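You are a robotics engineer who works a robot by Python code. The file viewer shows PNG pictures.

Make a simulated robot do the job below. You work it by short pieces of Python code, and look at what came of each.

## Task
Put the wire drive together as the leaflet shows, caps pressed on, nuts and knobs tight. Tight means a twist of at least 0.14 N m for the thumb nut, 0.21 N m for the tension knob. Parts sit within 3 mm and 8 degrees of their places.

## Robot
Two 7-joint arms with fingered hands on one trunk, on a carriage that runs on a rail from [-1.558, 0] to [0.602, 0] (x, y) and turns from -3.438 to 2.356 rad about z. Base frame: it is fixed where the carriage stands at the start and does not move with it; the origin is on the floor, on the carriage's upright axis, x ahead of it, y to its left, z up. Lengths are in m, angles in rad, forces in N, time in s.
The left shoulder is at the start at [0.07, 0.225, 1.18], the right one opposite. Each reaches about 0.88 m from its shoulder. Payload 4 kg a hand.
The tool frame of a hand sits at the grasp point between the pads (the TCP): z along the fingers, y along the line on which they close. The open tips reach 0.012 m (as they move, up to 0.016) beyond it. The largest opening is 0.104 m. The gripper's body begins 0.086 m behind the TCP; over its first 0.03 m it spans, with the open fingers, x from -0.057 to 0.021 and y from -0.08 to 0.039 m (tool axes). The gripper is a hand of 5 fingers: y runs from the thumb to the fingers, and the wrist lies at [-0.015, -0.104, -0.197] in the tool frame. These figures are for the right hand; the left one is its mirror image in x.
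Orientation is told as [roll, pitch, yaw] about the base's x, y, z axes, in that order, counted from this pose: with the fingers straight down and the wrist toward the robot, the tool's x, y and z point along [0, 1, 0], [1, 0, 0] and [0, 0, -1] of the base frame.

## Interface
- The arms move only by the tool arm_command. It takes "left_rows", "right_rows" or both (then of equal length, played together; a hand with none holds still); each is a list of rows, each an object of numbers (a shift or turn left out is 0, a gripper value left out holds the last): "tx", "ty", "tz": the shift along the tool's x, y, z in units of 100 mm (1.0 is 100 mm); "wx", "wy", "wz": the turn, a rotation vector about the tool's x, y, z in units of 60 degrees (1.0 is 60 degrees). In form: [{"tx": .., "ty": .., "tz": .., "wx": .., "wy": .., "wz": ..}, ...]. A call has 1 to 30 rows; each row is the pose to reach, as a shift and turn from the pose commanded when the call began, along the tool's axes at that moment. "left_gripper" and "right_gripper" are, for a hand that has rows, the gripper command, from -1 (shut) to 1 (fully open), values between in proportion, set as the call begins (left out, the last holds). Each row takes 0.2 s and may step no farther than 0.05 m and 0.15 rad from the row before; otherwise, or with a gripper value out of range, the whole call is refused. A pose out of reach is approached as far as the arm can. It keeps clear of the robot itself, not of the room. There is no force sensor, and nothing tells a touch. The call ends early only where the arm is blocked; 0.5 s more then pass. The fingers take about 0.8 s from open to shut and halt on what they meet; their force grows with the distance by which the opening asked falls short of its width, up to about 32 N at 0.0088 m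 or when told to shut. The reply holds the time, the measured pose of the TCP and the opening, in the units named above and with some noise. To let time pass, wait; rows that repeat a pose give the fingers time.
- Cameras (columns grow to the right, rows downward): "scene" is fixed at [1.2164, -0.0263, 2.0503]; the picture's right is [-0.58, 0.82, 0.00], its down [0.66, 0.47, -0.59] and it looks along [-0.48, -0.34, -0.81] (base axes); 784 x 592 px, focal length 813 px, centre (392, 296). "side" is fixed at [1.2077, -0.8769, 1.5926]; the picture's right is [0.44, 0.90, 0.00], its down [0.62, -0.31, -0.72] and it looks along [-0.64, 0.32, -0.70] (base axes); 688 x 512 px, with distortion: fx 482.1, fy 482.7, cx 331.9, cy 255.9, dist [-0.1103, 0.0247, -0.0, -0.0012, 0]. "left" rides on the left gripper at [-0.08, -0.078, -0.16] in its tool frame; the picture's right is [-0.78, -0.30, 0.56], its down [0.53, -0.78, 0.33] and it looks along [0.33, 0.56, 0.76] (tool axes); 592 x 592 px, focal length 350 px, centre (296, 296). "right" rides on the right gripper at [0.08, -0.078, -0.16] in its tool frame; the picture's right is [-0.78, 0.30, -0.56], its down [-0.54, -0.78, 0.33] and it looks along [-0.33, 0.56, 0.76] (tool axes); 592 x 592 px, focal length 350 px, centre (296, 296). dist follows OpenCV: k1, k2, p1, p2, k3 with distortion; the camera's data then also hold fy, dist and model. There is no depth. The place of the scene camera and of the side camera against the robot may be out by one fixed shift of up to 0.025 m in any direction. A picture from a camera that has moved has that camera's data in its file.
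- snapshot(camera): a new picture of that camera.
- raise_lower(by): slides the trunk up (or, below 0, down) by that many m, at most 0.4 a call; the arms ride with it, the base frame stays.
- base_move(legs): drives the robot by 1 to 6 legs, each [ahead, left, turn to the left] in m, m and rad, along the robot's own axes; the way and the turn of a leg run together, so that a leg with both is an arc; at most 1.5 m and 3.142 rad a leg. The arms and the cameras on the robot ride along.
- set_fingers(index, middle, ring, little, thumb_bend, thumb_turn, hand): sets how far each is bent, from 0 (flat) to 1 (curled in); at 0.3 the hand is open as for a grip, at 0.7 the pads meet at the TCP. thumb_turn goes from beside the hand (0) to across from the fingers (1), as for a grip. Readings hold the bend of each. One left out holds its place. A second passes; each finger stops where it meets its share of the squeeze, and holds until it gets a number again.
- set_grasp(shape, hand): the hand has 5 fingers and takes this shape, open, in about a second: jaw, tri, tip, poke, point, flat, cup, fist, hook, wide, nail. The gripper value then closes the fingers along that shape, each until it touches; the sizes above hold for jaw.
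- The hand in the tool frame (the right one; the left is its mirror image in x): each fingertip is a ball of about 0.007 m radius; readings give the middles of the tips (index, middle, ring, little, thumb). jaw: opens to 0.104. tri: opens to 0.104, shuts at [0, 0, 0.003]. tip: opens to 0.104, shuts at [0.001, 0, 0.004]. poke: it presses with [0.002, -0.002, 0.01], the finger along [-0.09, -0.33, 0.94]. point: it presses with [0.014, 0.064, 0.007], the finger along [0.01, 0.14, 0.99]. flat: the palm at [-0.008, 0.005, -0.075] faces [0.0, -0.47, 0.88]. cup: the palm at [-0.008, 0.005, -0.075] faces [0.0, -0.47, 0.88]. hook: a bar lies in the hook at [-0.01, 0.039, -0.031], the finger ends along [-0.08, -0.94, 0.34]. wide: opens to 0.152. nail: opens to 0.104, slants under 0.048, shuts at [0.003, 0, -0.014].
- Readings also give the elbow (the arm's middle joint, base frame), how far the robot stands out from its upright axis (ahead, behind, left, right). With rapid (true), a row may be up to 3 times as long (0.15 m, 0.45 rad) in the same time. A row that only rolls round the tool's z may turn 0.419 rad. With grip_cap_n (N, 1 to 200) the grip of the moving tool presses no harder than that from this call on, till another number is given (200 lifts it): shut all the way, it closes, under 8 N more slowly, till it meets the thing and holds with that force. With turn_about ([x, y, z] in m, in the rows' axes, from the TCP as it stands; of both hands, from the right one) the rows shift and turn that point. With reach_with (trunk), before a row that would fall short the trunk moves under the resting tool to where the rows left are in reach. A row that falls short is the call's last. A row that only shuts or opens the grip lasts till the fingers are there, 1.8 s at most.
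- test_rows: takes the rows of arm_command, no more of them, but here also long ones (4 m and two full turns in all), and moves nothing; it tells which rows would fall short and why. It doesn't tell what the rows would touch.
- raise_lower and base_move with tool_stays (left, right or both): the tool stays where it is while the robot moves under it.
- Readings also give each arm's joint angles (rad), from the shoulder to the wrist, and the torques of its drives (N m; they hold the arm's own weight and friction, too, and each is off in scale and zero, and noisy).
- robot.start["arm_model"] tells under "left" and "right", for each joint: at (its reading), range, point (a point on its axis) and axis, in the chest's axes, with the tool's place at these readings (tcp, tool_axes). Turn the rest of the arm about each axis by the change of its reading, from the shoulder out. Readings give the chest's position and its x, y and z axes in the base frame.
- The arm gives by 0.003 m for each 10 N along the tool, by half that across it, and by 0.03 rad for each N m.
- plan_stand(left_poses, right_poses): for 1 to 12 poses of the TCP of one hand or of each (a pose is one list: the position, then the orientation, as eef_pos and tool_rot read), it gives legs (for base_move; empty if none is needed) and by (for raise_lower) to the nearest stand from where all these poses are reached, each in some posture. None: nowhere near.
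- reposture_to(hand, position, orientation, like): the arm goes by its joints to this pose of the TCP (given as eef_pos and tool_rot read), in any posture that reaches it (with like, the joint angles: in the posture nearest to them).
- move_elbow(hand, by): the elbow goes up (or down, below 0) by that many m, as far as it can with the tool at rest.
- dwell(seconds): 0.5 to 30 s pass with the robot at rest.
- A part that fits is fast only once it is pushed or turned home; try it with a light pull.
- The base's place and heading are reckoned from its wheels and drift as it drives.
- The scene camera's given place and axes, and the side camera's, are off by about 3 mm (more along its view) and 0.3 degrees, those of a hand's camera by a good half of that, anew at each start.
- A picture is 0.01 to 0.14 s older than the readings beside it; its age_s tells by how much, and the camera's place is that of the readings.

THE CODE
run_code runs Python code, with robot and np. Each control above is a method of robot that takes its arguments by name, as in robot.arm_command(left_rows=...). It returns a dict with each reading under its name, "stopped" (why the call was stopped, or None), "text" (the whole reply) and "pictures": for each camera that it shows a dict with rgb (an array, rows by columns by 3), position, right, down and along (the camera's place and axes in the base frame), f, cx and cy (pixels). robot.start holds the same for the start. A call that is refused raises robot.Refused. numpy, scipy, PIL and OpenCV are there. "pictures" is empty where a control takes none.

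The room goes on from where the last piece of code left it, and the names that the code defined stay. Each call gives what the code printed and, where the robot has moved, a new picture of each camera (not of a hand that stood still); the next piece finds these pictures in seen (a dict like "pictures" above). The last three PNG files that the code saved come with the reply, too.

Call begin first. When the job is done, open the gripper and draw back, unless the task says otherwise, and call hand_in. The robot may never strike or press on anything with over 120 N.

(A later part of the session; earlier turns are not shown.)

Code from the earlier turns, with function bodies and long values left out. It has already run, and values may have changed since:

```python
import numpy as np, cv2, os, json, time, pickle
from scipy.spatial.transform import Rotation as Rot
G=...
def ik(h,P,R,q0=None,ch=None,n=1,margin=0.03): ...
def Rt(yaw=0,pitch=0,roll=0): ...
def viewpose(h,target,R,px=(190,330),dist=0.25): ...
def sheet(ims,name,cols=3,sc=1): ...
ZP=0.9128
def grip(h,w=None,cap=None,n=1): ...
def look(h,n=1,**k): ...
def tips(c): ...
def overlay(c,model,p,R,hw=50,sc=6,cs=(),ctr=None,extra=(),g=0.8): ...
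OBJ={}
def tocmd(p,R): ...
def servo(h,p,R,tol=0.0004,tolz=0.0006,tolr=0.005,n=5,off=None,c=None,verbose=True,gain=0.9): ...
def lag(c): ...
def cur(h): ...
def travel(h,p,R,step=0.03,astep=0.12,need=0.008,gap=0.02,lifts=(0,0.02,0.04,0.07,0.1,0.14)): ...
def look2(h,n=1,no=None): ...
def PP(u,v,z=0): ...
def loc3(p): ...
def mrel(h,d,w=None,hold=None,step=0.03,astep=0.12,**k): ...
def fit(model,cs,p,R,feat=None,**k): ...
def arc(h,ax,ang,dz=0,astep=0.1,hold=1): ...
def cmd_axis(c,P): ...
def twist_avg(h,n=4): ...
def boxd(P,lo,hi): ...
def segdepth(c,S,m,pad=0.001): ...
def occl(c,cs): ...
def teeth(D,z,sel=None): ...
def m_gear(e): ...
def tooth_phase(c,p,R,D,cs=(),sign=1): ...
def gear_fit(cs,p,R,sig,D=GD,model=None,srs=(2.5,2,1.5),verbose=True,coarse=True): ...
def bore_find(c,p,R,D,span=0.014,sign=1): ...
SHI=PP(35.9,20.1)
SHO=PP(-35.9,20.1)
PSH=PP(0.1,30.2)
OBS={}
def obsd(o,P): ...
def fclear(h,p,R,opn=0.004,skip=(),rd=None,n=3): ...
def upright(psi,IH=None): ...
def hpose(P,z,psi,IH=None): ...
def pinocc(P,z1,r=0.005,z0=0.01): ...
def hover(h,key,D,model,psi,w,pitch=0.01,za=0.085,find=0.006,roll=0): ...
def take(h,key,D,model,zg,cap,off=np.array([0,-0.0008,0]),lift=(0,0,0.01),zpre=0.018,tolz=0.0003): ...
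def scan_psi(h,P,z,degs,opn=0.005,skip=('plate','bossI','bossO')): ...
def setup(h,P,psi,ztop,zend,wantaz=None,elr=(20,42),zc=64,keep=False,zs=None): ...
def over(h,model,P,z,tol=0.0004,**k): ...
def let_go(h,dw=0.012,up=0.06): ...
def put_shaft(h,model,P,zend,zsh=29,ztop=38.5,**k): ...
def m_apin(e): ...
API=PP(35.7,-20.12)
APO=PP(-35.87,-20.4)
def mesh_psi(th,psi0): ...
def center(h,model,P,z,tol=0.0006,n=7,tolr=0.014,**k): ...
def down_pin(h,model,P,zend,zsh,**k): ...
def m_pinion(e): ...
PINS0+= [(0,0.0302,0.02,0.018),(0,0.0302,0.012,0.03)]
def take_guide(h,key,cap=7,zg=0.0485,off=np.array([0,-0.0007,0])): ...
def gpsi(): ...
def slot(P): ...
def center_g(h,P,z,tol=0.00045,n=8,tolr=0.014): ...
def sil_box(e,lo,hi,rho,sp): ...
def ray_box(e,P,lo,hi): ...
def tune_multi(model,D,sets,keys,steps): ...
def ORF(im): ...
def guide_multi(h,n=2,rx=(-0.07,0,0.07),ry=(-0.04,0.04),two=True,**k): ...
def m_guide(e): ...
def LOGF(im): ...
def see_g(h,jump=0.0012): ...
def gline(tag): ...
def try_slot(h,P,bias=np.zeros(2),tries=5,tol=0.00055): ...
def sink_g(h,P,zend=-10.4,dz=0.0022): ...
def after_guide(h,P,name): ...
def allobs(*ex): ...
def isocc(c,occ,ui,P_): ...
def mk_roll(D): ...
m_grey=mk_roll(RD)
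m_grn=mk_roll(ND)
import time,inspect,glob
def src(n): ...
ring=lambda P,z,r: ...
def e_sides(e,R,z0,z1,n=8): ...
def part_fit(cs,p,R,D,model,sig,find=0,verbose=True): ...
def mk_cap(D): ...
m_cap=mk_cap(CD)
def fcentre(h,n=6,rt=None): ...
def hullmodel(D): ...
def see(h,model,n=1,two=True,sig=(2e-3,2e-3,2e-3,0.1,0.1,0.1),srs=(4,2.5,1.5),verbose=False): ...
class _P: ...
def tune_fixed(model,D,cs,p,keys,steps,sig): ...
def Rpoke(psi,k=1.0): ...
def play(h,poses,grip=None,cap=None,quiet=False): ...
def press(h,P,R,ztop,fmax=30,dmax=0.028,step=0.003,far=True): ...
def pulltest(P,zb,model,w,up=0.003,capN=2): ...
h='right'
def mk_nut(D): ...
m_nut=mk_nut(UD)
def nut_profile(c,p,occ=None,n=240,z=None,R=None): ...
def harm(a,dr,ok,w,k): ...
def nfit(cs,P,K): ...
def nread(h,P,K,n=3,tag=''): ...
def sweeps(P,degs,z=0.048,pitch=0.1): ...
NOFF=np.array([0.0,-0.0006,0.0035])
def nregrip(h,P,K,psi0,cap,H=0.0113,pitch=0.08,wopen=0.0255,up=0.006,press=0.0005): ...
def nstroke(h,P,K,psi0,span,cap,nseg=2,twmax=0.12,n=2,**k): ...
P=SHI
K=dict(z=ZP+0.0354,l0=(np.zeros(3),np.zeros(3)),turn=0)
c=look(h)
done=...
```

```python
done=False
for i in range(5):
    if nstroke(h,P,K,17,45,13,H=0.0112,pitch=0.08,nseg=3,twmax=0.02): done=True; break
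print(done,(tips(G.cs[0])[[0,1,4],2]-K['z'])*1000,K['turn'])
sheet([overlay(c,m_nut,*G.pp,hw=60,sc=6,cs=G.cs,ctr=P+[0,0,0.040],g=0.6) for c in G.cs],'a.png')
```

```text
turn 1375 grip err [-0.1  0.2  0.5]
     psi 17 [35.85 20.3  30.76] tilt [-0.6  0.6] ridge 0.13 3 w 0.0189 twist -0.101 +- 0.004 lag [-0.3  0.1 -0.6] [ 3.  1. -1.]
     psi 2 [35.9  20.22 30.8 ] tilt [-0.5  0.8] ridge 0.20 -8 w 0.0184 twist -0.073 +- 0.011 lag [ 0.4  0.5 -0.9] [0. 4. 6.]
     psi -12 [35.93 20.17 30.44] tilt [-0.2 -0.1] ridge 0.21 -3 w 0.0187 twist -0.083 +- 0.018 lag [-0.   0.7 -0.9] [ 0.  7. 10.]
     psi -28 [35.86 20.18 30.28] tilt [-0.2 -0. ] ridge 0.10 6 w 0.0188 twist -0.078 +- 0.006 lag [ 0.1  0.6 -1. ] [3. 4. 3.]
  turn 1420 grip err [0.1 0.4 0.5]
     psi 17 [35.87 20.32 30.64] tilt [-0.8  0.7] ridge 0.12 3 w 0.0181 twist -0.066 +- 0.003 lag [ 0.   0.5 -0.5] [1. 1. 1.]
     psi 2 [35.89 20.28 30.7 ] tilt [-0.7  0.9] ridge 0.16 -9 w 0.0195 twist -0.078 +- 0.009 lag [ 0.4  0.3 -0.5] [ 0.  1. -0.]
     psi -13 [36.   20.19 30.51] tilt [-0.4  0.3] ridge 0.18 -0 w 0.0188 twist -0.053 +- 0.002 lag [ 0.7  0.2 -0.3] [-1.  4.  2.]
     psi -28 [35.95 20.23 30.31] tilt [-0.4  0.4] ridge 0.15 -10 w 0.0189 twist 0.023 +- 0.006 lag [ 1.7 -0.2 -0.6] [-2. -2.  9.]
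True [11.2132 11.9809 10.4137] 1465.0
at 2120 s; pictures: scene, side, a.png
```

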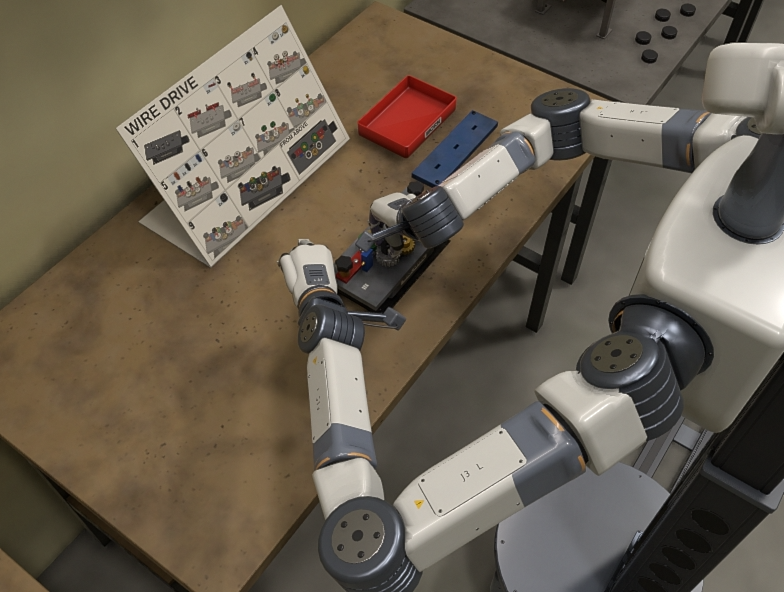

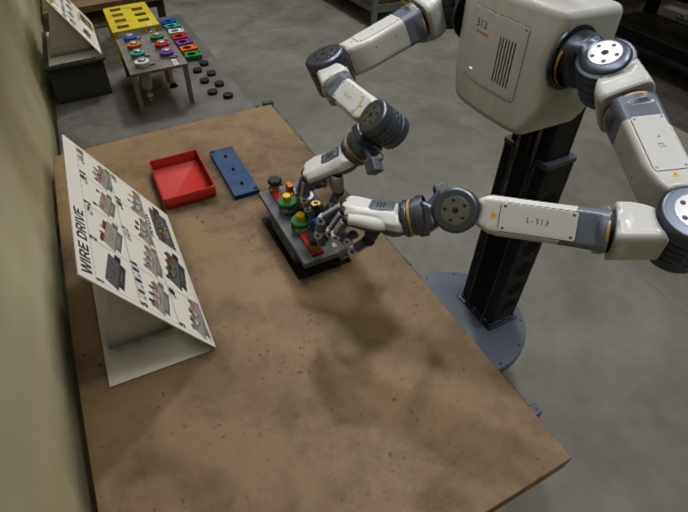

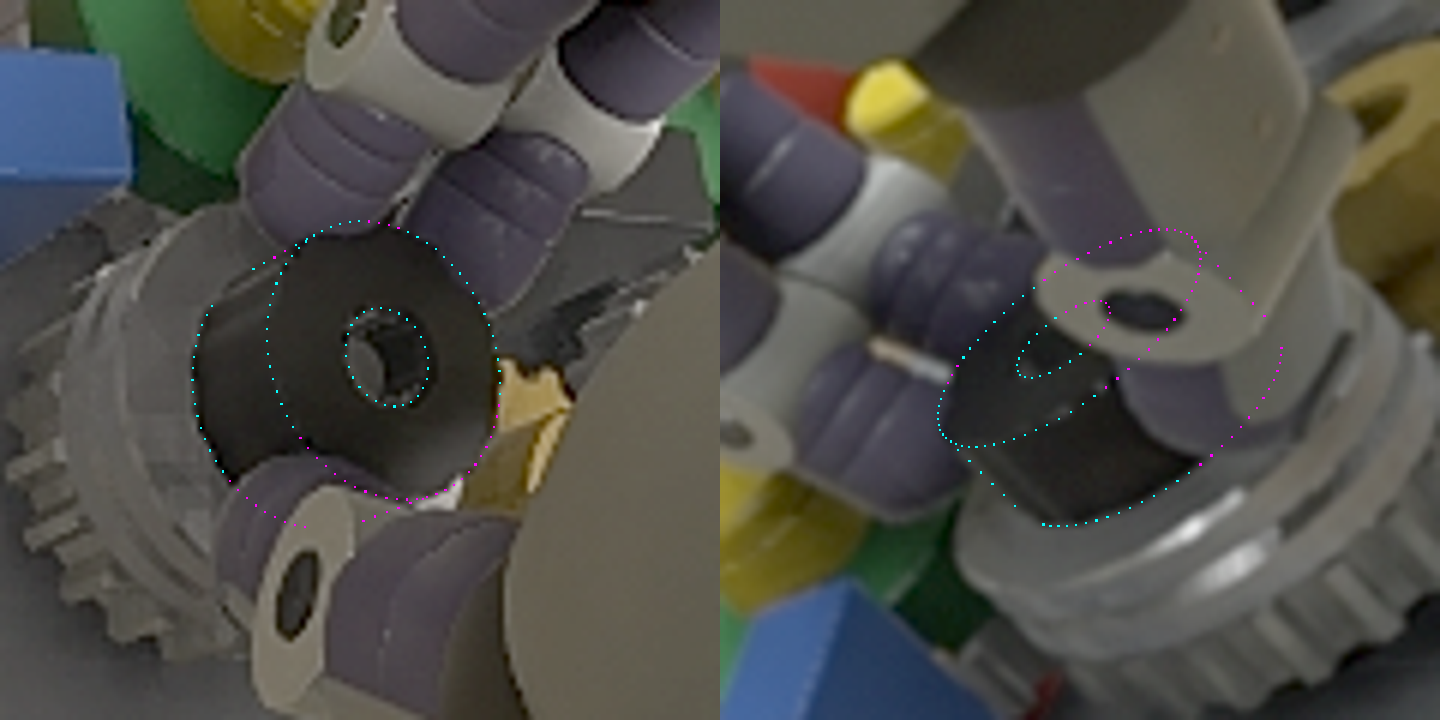

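```python
e=nregrip(h,P,K,np.radians(17),19,H=0.0113,pitch=0.08); nread(h,P,K,n=4,tag='regrip %s'%e.round(1))
for i in range(6):
    arc(h,G.ax,-np.radians(7)); K['turn']+=7; tw=nread(h,P,K,n=4,tag='  ')
    print('        tips',(np.array(G.last[h+'_fingertips'])[[0,1,4]]*1000).round(1).tolist(),G.last[h+'_joint torques'][4:])
    if tw>0.2 or not G.ok: break
print(K['turn'])
sheet([overlay(c,m_nut,*G.pp,hw=60,sc=6,cs=G.cs,ctr=P+[0,0,0.040],g=0.6) for c in G.cs],'a.png')
```

```text
regrip [ 0.6 -0.2  0.5] psi 17 [35.94 20.27 30.58] tilt [-0.6  0.9] ridge 0.19 -8 w 0.0183 twist -0.064 +- 0.020 lag [ 0.2 -0.2 -0.3] [ 1. -0.  0.]
     psi 10 [35.85 20.31 30.63] tilt [-1.1  0.7] ridge 0.14 -10 w 0.0175 twist -0.002 +- 0.006 lag [ 1.4 -0.1 -0.2] [ 3. -4.  6.]
        tips [[8.5, 12.1, 2.3], [-9.3, 15.1, 4.4], [-0.2, -18.7, 1.4]] [-0.91, -0.41, -0.05]
     psi 3 [35.88 20.24 30.6 ] tilt [-0.9  0.8] ridge 0.13 8 w 0.0174 twist 0.068 +- 0.015 lag [ 1.7  0.3 -0.2] [ 2. -6.  3.]
        tips [[8.5, 12.1, 2.3], [-10.3, 14.5, 4.2], [1.0, -17.9, 1.5]] [-0.72, -0.65, -0.04]
     psi -3 [35.9  20.24 30.63] tilt [-0.8  0.9] ridge 0.26 2 w 0.0173 twist 0.108 +- 0.017 lag [ 1.8  0.  -0.3] [-1. -6. 16.]
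        tips [[8.3, 11.7, 3.2], [-9.3, 15.0, 4.4], [0.2, -17.4, 2.3]] [-0.92, -1.27, -0.08]
     psi -10 [35.99 20.2  30.59] tilt [-0.9  0.7] ridge 0.07 1 w 0.0171 twist 0.119 +- 0.016 lag [ 2.9 -0.4 -0.4] [-5. -4. 16.]
        tips [[8.8, 11.0, 3.5], [-9.7, 15.2, 3.9], [-0.8, -18.8, 2.4]] [-0.89, -1.31, -0.04]
     psi -17 [35.94 20.26 30.39] tilt [-0.8  0.3] ridge 0.11 -5 w 0.0173 twist 0.191 +- 0.008 lag [ 2.6 -0.3 -0.2] [-1. -2. 12.]
        tips [[8.4, 10.2, 2.4], [-9.1, 15.5, 3.8], [0.7, -17.9, 1.8]] [-0.25, -1.49, -0.05]
     psi -25 [35.92 20.2  30.23] tilt [-0.5  0. ] ridge 0.11 7 w 0.0166 twist 0.200 +- 0.017 lag [ 2.6 -1.  -0.3] [-5. -6. 10.]
        tips [[8.8, 11.2, 3.5], [-7.0, 16.2, 3.7], [0.2, -19.3, 2.0]] [-0.32, -1.63, -0.03]
1507.0
at 2147 s; pictures: scene, right, side, a.png
```

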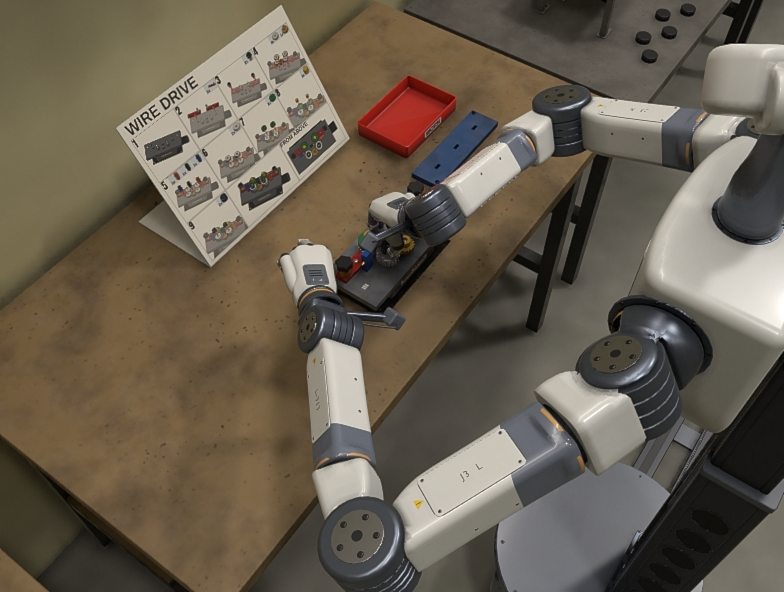

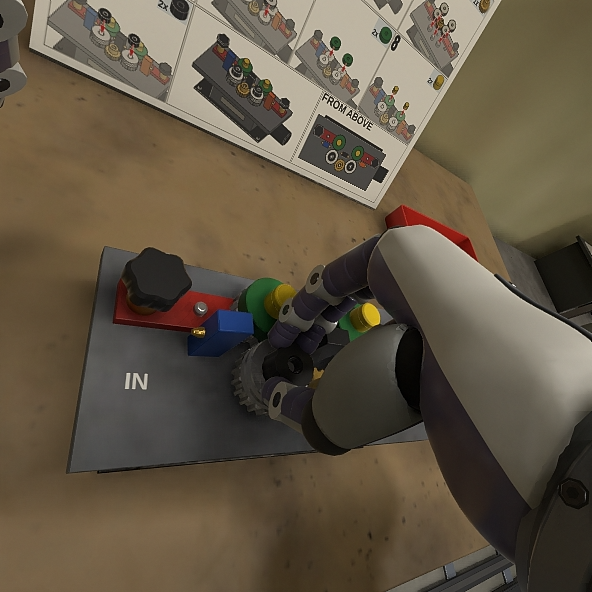

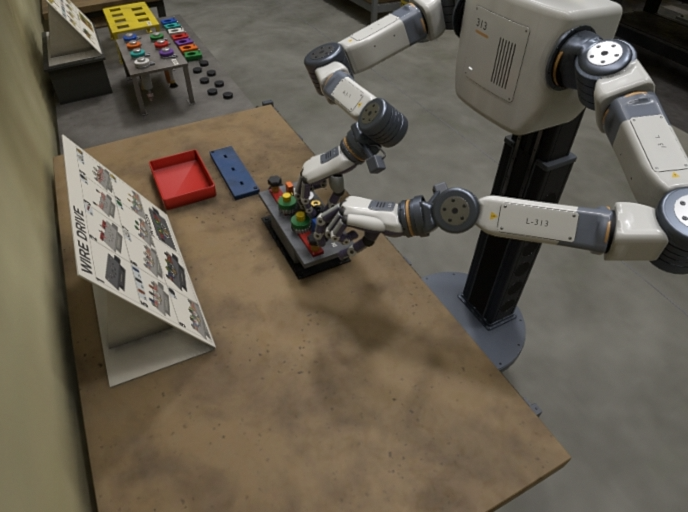

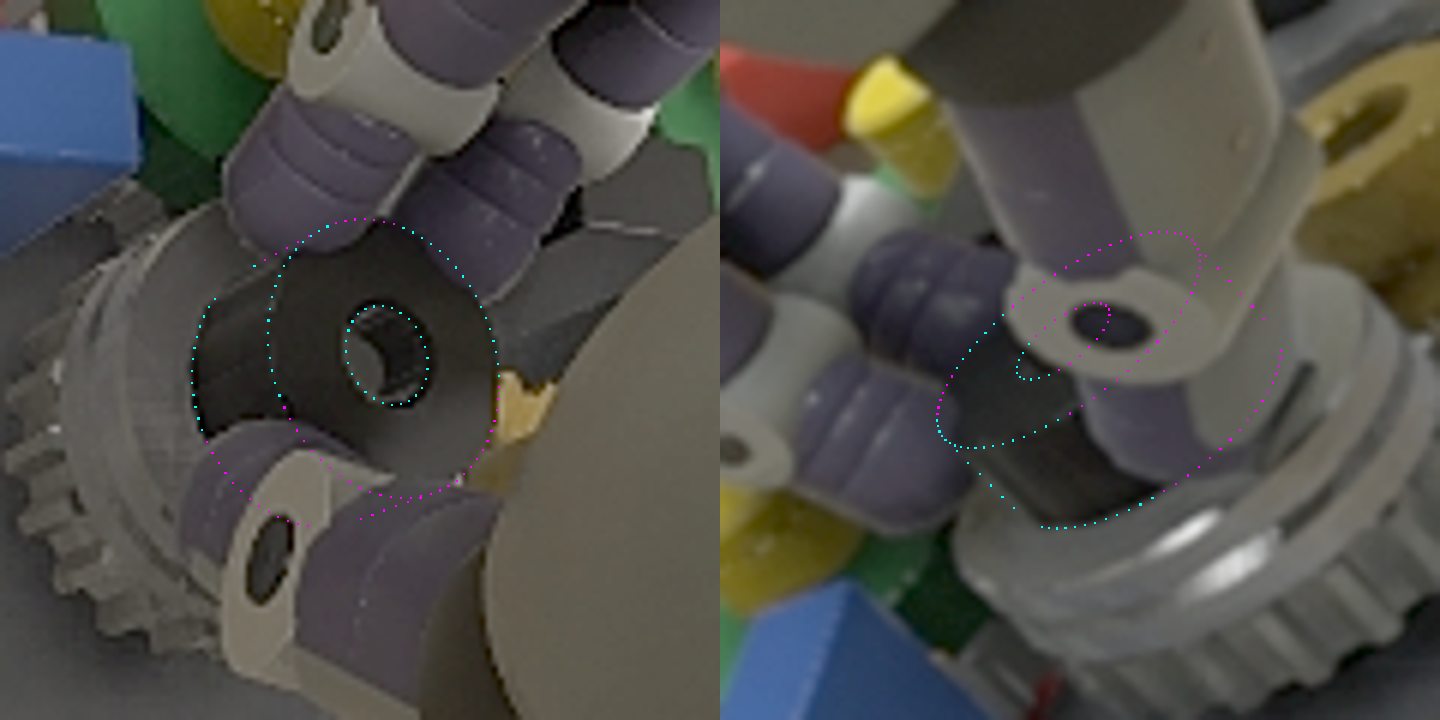

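```python
grip(h,0.0265); nread(h,P,K,n=4,tag='open')
mrel(h,[0,0,0.008],step=0.004); nread(h,P,K,n=4,tag='up')
mrel(h,[0,0,0.04],step=0.012); nread(h,P,K,n=1,tag='clear')
OBS['nutI']=('c',35.9,20.1,13,30,44); PINS0.append((0.036,0.02,0.015,0.045))
sheet([overlay(c,None,*G.pp,hw=70,sc=6,cs=G.cs,ctr=P+[0,0,0.035],g=0.6) for c in G.cs],'a.png')
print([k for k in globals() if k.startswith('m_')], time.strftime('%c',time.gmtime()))
```

```text
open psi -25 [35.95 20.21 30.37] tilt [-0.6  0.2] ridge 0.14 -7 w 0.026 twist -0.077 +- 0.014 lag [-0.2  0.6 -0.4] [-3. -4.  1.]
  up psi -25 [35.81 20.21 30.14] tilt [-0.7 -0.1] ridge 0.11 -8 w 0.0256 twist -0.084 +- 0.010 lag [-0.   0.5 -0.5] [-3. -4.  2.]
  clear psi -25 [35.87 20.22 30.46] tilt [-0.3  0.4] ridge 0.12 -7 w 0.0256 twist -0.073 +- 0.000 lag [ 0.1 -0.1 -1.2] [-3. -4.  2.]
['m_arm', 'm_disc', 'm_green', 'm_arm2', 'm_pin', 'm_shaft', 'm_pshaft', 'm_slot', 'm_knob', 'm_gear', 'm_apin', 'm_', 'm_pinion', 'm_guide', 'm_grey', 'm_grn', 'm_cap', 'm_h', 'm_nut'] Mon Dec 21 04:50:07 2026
at 2155 s; pictures: scene, right, side, a.png
```

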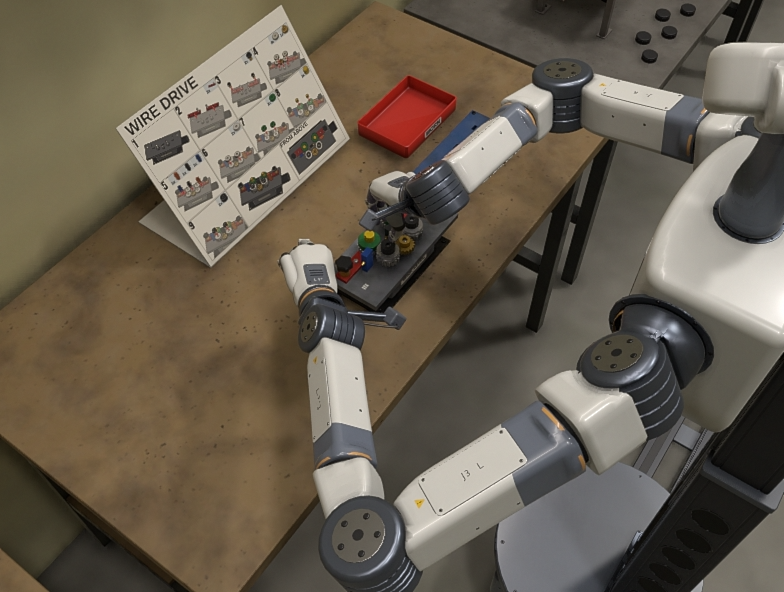

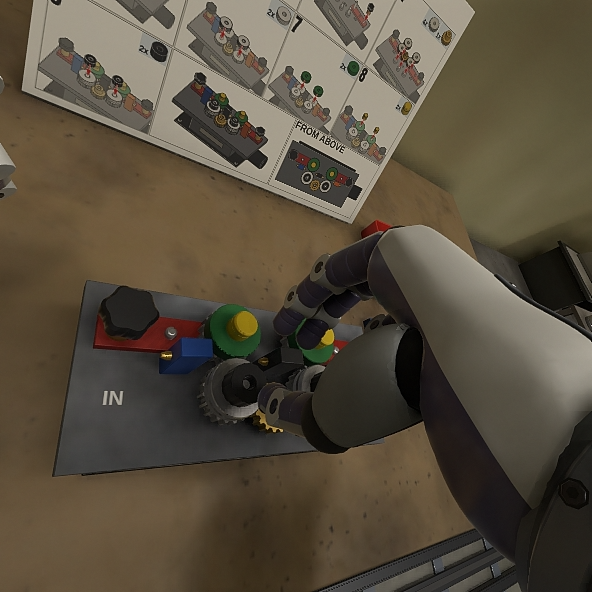

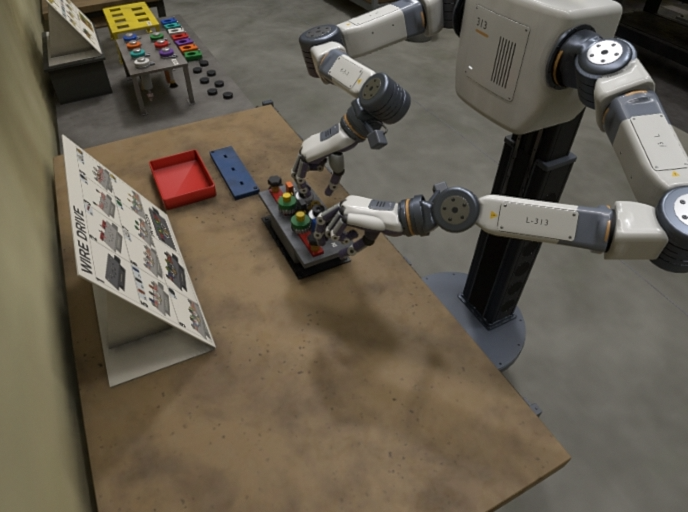

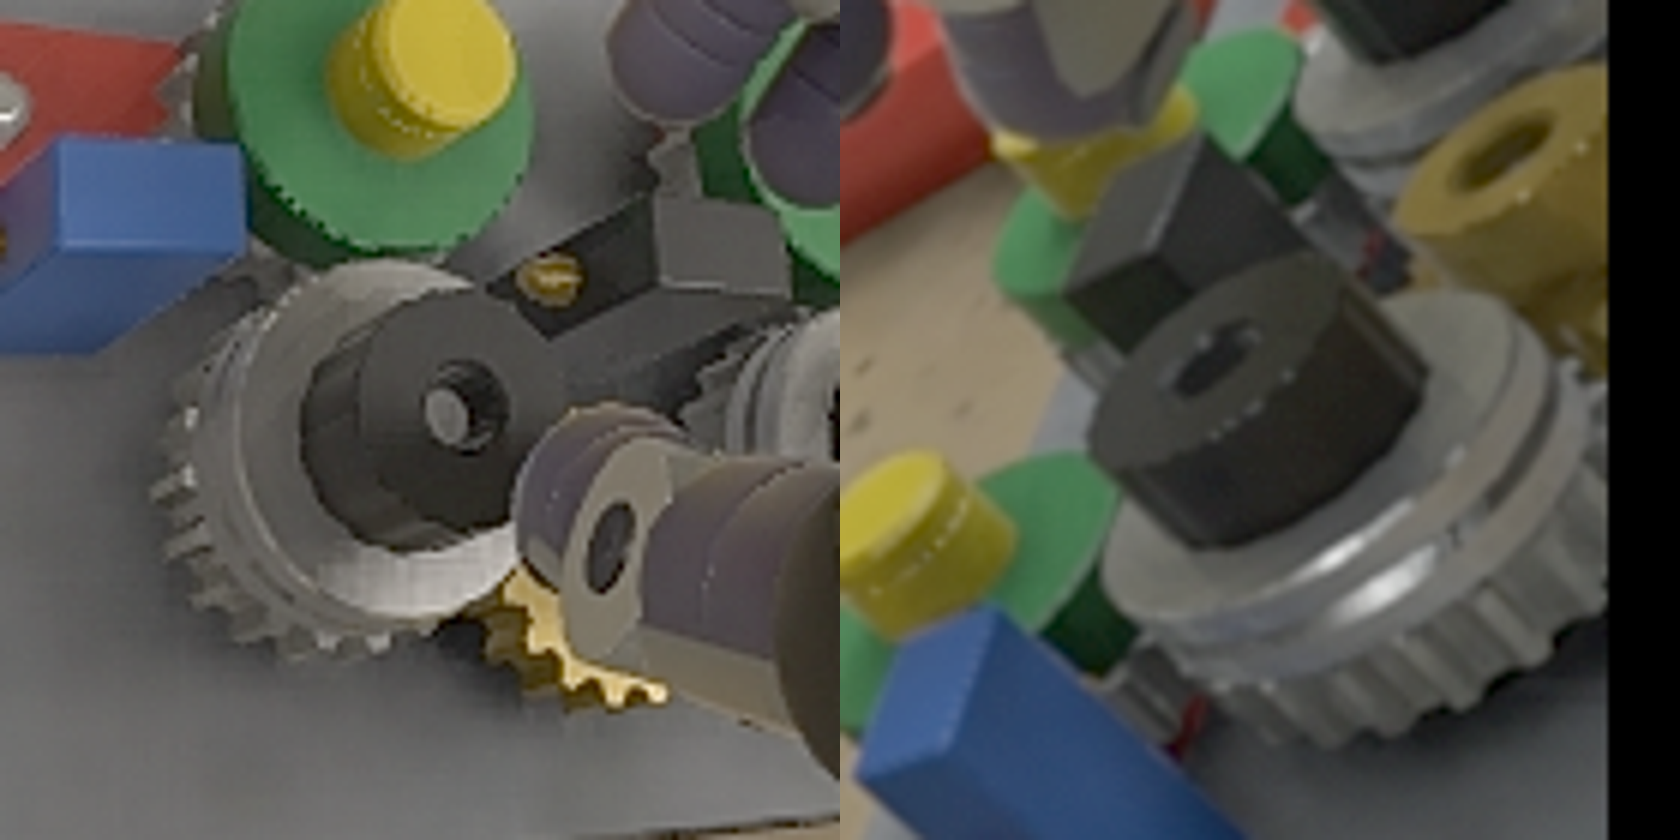

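```python
def ridge(h,P,K,n=3):
    out=[]
    for i in range(n):
        cs=list(look2(h,3)); pp=nfit(cs,P,K); pr=nut_profile(cs[0],pp[0],occl(cs[0],cs)); am,ph=harm(*pr,16); out.append(am*np.exp(1j*16*ph))
    m=np.mean(out); return round(abs(m),2),round(np.degrees(np.angle(m))/16,1)
def verify(P,psi0=12,lim=0.125):
    K=dict(z=ZP+0.0305,l0=(np.zeros(3),np.zeros(3)),turn=0); Rg=Rt(np.radians(psi0),0.08); pg=P+[0,0,0.0305+0.0113]
    def top():
        travel(h,pg+[0,0,0.03]-Rg@NOFF,Rg,step=0.015,astep=0.1); servo(h,pg+[0,0,0.03],Rg,tol=0.0009,tolz=0.002,tolr=0.02,n=2,off=NOFF,verbose=False); return ridge(h,P,K)
    r0=top(); print('ridge before',r0)
    mrel(h,[0,0,-0.022],step=0.008); servo(h,pg+[0,0,0.007],Rg,tol=0.0008,tolz=0.001,tolr=0.02,n=2,off=NOFF,verbose=False); mrel(h,[0,0,-0.007],step=0.004)
    c=servo(h,pg,Rg,tol=0.0006,tolz=0.0006,tolr=0.02,n=4,off=NOFF,verbose=False); G.ax=cmd_axis(c,P); K['l0']=lag(c)
    grip(h,None,cap=19); mrel(h,[0,0,-0.0003],hold=2); nread(h,P,K,n=3,tag='gripped')
    for i in range(7):
        arc(h,G.ax,-np.radians(4.5)); tw=nread(h,P,K,n=4,tag='  ')
        if tw>lim or not G.ok: break
    grip(h,0.0265); nread(h,P,K,n=3,tag='open'); mrel(h,[0,0,0.03],step=0.008)
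    r1=top(); print('ridge after',r1)
verify(SHI)
```

```text
ridge before (np.float64(0.12), np.float64(-9.3))
  gripped psi 12 [35.84 20.28 30.47] tilt [-0.8  0.8] ridge 0.13 -4 w 0.0146 twist -0.134 +- 0.008 lag [-0.5  0.4 -0.6] [ 3.  0. -2.]
     psi 7 [35.89 20.23 30.5 ] tilt [-0.7  0.9] ridge 0.17 -4 w 0.0146 twist -0.093 +- 0.019 lag [ 0.2  0.5 -0.4] [ 5. -1. -2.]
     psi 3 [35.92 20.23 30.5 ] tilt [-0.7  0.7] ridge 0.17 -6 w 0.0142 twist 0.013 +- 0.025 lag [ 0.5  0.6 -0.6] [ 6. -1. -2.]
     psi -1 [35.92 20.28 30.52] tilt [-0.5  0.8] ridge 0.10 -5 w 0.0139 twist 0.137 +- 0.015 lag [ 0.5  0.5 -0.5] [8. 0. 6.]
  open psi -2 [35.89 20.26 30.49] tilt [-0.6  0.6] ridge 0.12 -7 w 0.0253 twist -0.079 +- 0.006 lag [-0.4 -0.3 -0.5] [ 7.  0. -1.]
ridge after (np.float64(0.18), np.float64(-7.9))
at 2178 s; pictures: scene, right, side
```

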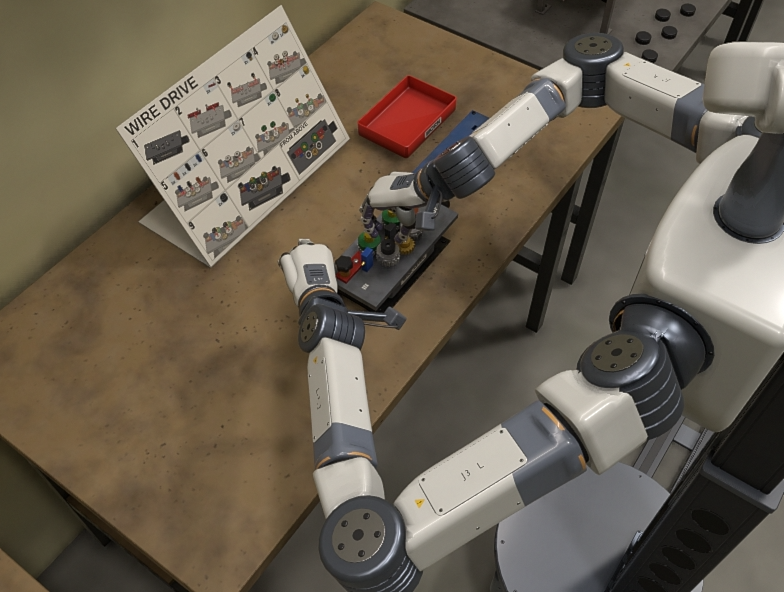

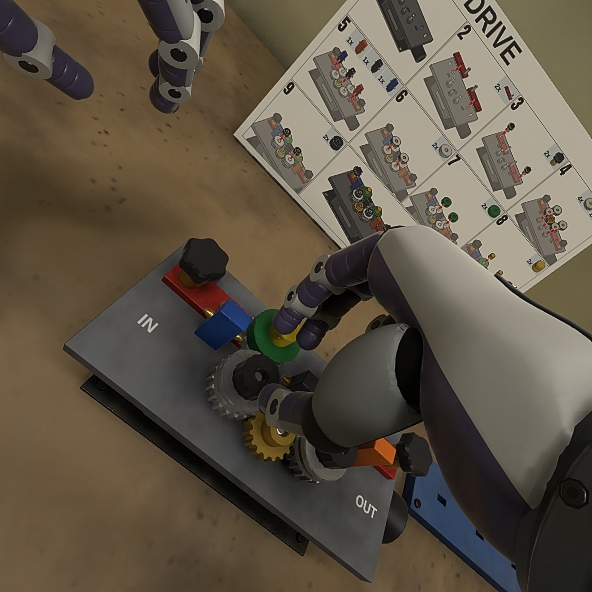

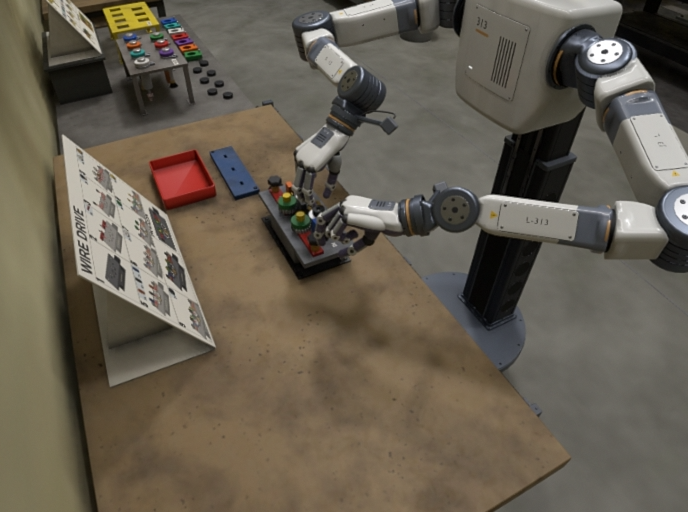

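```python
pr_,Rr=cur(h); travel(h,pr_+[-0.0718,0,0.01],Rr,step=0.02)
pl,Rl=cur('left'); travel('left',pl+[-0.065,0,0],Rl,step=0.02)
G.occO=allobs('shaftO','gSO','rSO','nutO')
verify(SHO)
```

```text
ridge before (np.float64(0.2), np.float64(9.4))
  gripped psi 12 [-35.93  20.17  30.42] tilt [-0.7  0.1] ridge 0.20 7 w 0.016 twist -0.107 +- 0.010 lag [ 0.1  0.3 -0.6] [ 2. -0.  1.]
     psi 8 [-35.89  20.17  30.45] tilt [-0.7  0. ] ridge 0.18 6 w 0.0158 twist -0.052 +- 0.020 lag [ 0.5  0.5 -0.6] [ 5. -1.  6.]
     psi 3 [-35.95  20.18  30.35] tilt [-0.3  0.1] ridge 0.10 3 w 0.0163 twist 0.061 +- 0.010 lag [ 1.   0.7 -0.7] [ 3. -1.  2.]
     psi -1 [-35.97  20.18  30.32] tilt [-0.2  0. ] ridge 0.04 -5 w 0.0159 twist 0.170 +- 0.019 lag [ 1.   0.6 -0.8] [0. 3. 5.]
  open psi -2 [-35.92  20.12  30.35] tilt [-0.7 -0. ] ridge 0.14 6 w 0.0255 twist -0.086 +- 0.007 lag [-0.8 -0.8 -0.9] [-1.  6. -5.]
ridge after (np.float64(0.22), np.float64(9.1))
at 2203 s; pictures: scene, right, left, side
```

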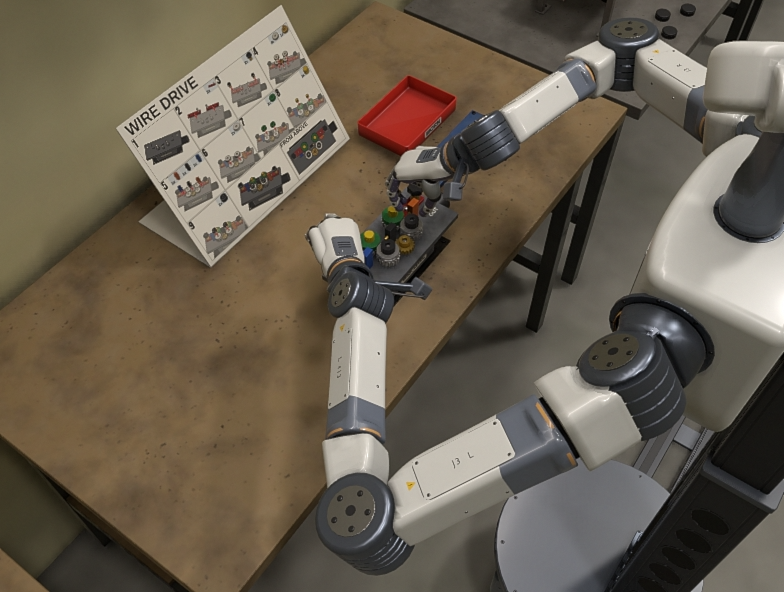

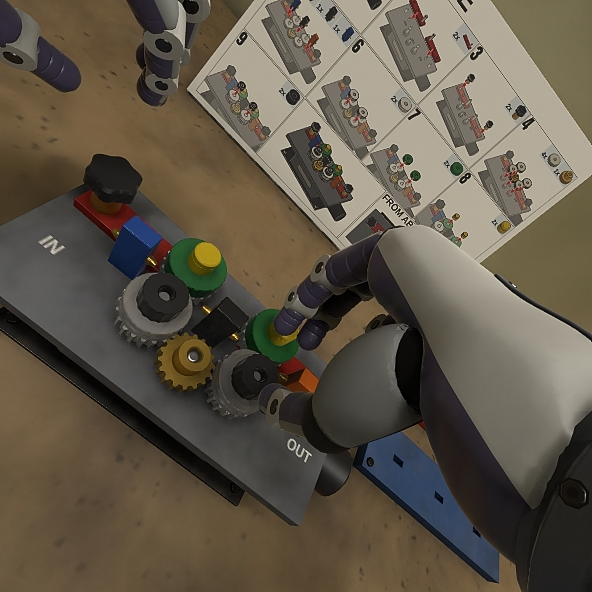

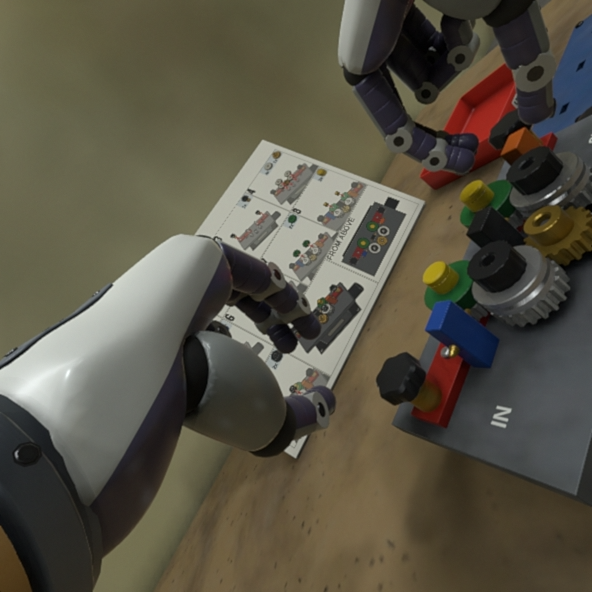

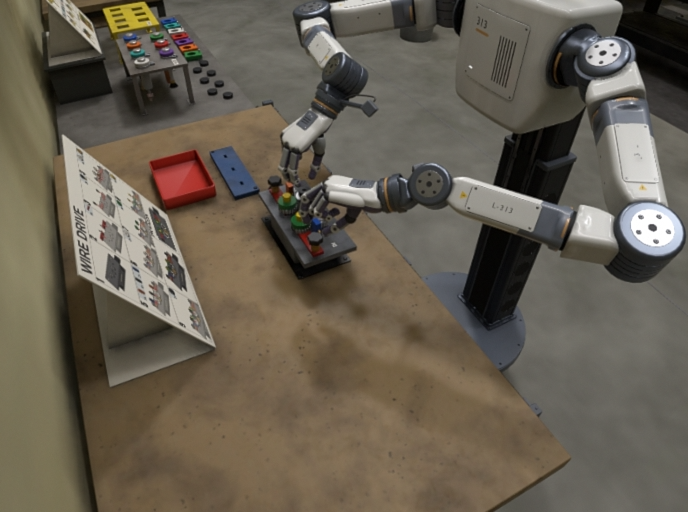

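```python
pl,Rl=cur('left'); travel('left',np.array([0.60,-0.60,1.05]),Rt(-0.35,0.1),step=0.02)
travel(h,np.array([0.365,-0.625,1.06]),Rt(0.1,0.05),step=0.02)
cs=list(look2(h,3)); G.occS=[]
print([ (k,loc3(v[0]).round(1),np.degrees(Rot.from_matrix(v[1]).as_euler('xyz')).round(1)) for k,v in OBJ.items() if k in('blue','black','orange','armI','armO')])
print(src('m_guide')[:900])
res={}
def chk(name,model,p,R,skip,sig=(1e-3,1e-3,1.5e-3,0.03,0.03,1e-5)):
    G.occO=allobs(*skip); pp=fit(model,cs,p,R,sig=sig,srs=(3,2,1.5),verbose=False); res[name]=(model,pp)
    print(name,loc3(pp[0]),np.degrees(Rot.from_matrix(pp[1]).as_euler('xyz')).round(1),[(a,round(b,2)) for a,b in G.fitq])
for nm,P_,s in (('I',SHI,'I'),('O',SHO,'O')):
    chk('nut'+s,m_nut,P_+[0,0,0.0304],np.eye(3),['nut'+s,'shaft'+s,'rS'+s])
    chk('grey'+s,m_grey,P_+[0,0,0.0178],np.eye(3),['rS'+s,'gS'+s])
for P_,s in ((API,'I'),(APO,'O')):
    chk('cap'+s,m_cap,P_+[0,0,0.0302],np.eye(3),['cap'+s,'apin'+s,'rA'+s])
    chk('green'+s,m_grn,P_+[0,0,0.0178],np.eye(3),['rA'+s,'gA'+s])
sheet([overlay(c,None,PP(0,0,20),np.eye(3),hw=200,sc=2,g=0.7) for c in cs],'a.png')
```

```text
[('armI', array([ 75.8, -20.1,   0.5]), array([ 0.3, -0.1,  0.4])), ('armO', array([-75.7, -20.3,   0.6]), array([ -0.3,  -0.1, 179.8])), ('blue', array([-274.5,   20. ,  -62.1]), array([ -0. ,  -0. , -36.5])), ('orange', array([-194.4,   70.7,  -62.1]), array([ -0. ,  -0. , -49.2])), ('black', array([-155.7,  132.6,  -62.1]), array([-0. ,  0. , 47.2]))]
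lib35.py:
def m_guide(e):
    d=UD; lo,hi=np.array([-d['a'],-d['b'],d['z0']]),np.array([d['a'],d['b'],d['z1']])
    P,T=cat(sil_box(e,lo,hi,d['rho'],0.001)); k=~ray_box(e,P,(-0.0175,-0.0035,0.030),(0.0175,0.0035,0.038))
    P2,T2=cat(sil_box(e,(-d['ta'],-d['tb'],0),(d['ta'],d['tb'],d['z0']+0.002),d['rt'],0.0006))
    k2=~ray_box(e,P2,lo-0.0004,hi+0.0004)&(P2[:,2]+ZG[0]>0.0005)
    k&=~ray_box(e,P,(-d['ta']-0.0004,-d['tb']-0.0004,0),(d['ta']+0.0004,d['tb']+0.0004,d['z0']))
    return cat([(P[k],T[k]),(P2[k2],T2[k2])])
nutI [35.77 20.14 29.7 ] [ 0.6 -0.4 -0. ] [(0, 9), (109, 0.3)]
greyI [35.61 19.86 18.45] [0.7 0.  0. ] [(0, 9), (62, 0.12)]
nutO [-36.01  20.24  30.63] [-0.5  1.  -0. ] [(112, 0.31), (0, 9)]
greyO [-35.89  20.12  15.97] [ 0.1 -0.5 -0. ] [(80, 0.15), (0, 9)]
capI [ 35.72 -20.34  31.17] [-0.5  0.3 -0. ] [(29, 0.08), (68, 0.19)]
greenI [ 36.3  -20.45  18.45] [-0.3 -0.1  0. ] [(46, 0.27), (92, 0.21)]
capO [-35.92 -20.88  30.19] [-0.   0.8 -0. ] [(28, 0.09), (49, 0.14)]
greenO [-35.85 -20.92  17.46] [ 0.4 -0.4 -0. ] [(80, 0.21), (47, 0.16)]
at 2206 s; pictures: scene, right, left, side, a.png
```

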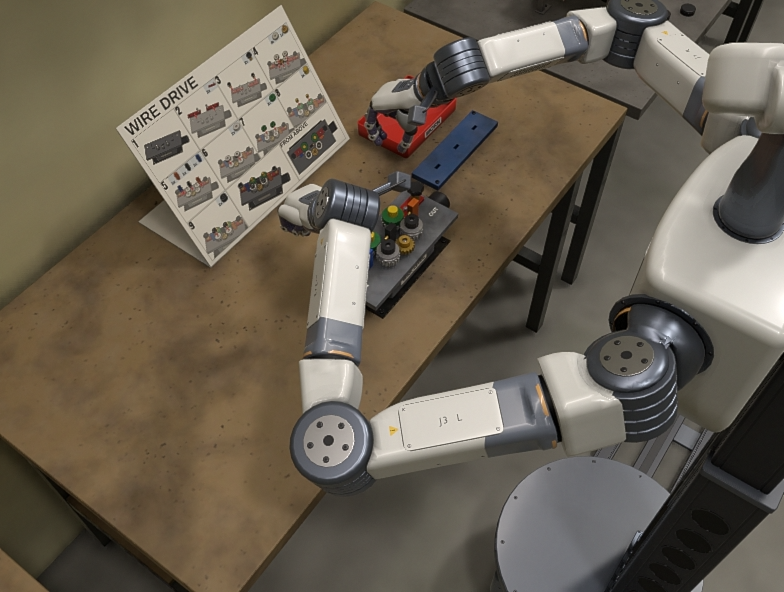

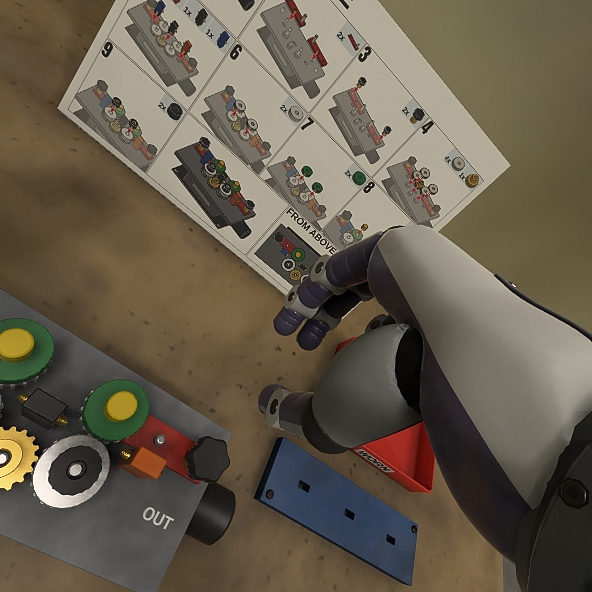

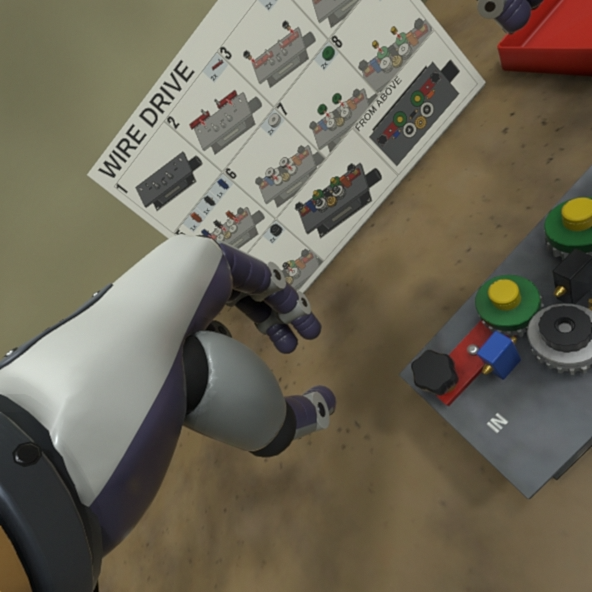

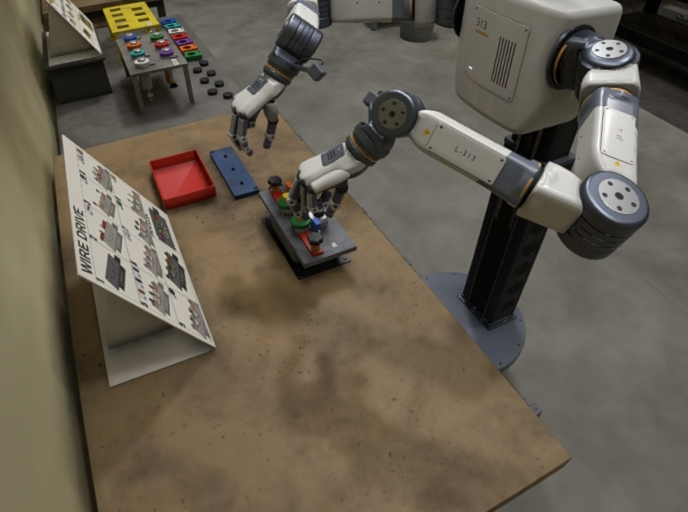

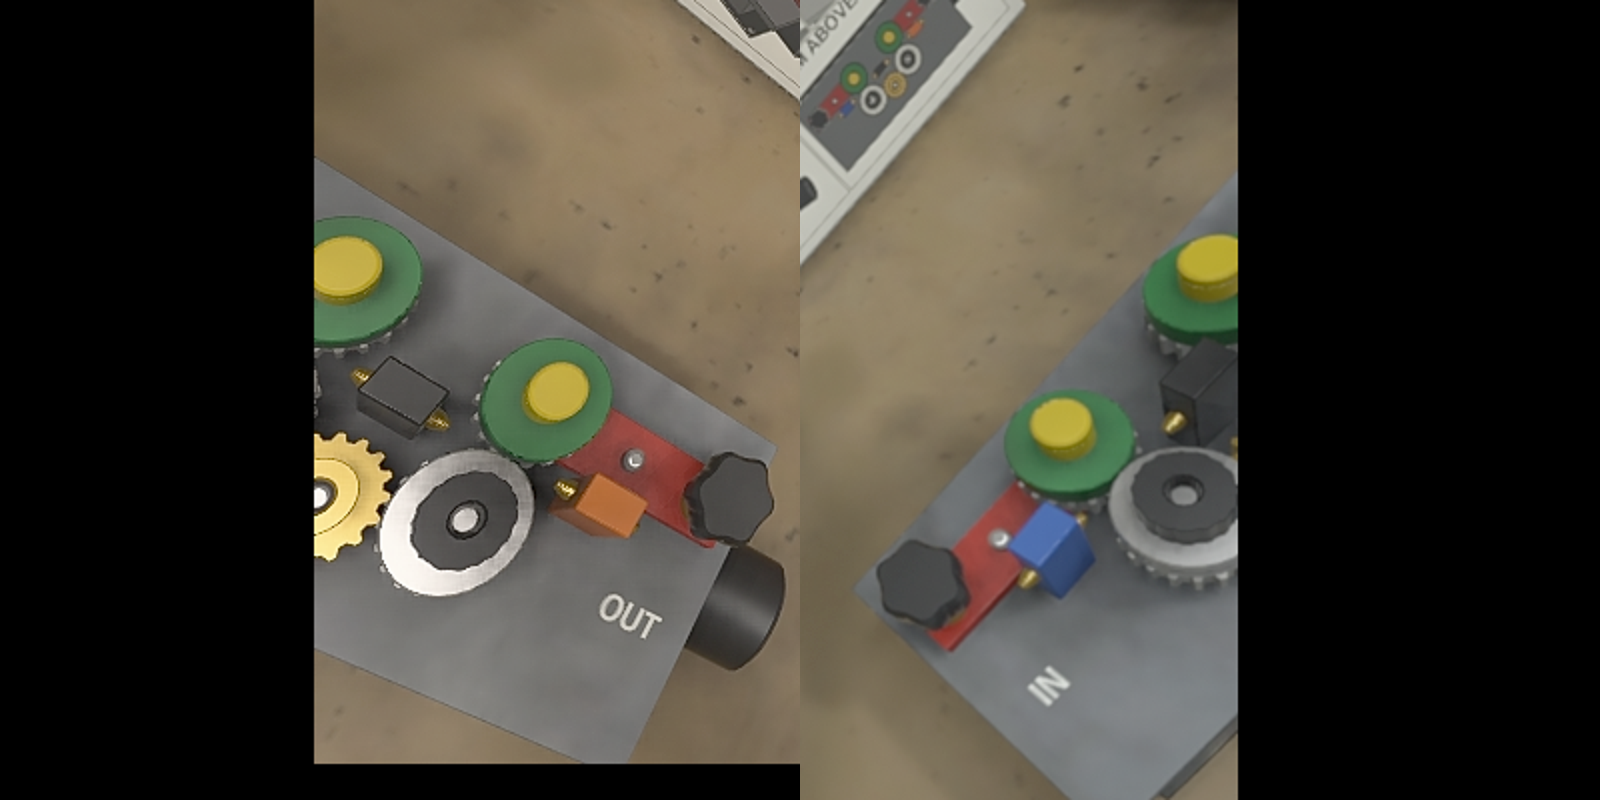

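```python
travel('left',np.array([0.76,-0.56,1.07]),Rt(-0.3,0.1),step=0.025)
Rv=Rt(0.55,0.3); pv=viewpose(h,PP(0,0,22),Rv,np.array([165,250]),0.30); print(pv,ik(h,*tocmd(pv,Rv))[0])
travel(h,pv,Rv,step=0.02); c=look(h,3); print(c['n'],loc3(c['position']))
def boxedges(o,n=8):
    _,x0,y0,z0,x1,y1,z1=o; E=[]
    for a,b in [((x0,y0,z1),(x1,y0,z1)),((x1,y0,z1),(x1,y1,z1)),((x1,y1,z1),(x0,y1,z1)),((x0,y1,z1),(x0,y0,z1)),((x0,y1,0),(x0,y1,z1)),((x1,y1,0),(x1,y1,z1))]:
        E+=[PP(*(np.array(a)+(np.array(b)-np.array(a))*t)) for t in np.linspace(0,1,n)]
    return np.array(E)
ex=[boxedges(OBS[k]) for k in('blue','black','orange')]
ex+=[ring(P_,0.0438,0.0127) for P_ in (SHI,SHO)]+[ring(P_,0.0442,0.0085) for P_ in (API,APO)]+[ring(P_,0.029,0.0198) for P_ in (API,APO,SHI,SHO)]+[ring(PSH*[1,1,0]+[0,0,ZP],0.0294,0.010)]
im=overlay(c,None,PP(0,0,22),np.eye(3),hw=165,sc=5,g=0.7,extra=ex); im.save('a.png')
cs=[c]
for P_,s in ((SHI,'I'),(SHO,'O')):
    chk('nut'+s,m_nut,P_+[0,0,0.0304],np.eye(3),['nut'+s,'shaft'+s,'rS'+s],sig=(2e-4,2e-4,2e-3,0.02,0.02,1e-5))
    chk('grey'+s,m_grey,P_+[0,0,0.0178],np.eye(3),['rS'+s,'gS'+s],sig=(2e-4,2e-4,2e-3,0.02,0.02,1e-5))
for P_,s in ((API,'I'),(APO,'O')):
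    chk('cap'+s,m_cap,P_+[0,0,0.0302],np.eye(3),['cap'+s,'apin'+s,'rA'+s],sig=(2e-4,2e-4,2e-3,0.02,0.02,1e-5))
    chk('green'+s,m_grn,P_+[0,0,0.0178],np.eye(3),['rA'+s,'gA'+s],sig=(2e-4,2e-4,2e-3,0.02,0.02,1e-5))
```

```text
[ 0.325  -0.5309  1.0066] (np.float64(6.513145874076572e-06), array([ 1.2687,  1.0556, -1.4811,  2.1706,  0.6731, -0.7716,  0.881 ]))
273 [-120.5   178.51  222.  ]
nutI [35.93 20.13 30.16] [-0.2 -0.2  0. ] [(141, 0.19)]
greyI [35.75 19.97 17.95] [-0.3 -0.9  0. ] [(76, 0.13)]
nutO [-35.94  20.09  30.19] [-0.2 -0.   0. ] [(140, 0.22)]
greyO [-35.84  20.2   17.91] [-0.9  0.1 -0. ] [(83, 0.18)]
capI [ 35.68 -20.17  30.19] [0.9 0.5 0. ] [(88, 0.13)]
greenI [ 35.67 -20.15  18.03] [-0.1 -0.2  0. ] [(47, 0.08)]
capO [-35.82 -20.42  30.39] [0.4 0.4 0. ] [(81, 0.26)]
greenO [-35.93 -20.42  17.71] [-0.1  0.1 -0. ] [(47, 0.11)]
at 2210 s; pictures: scene, right, left, side, a.png
```

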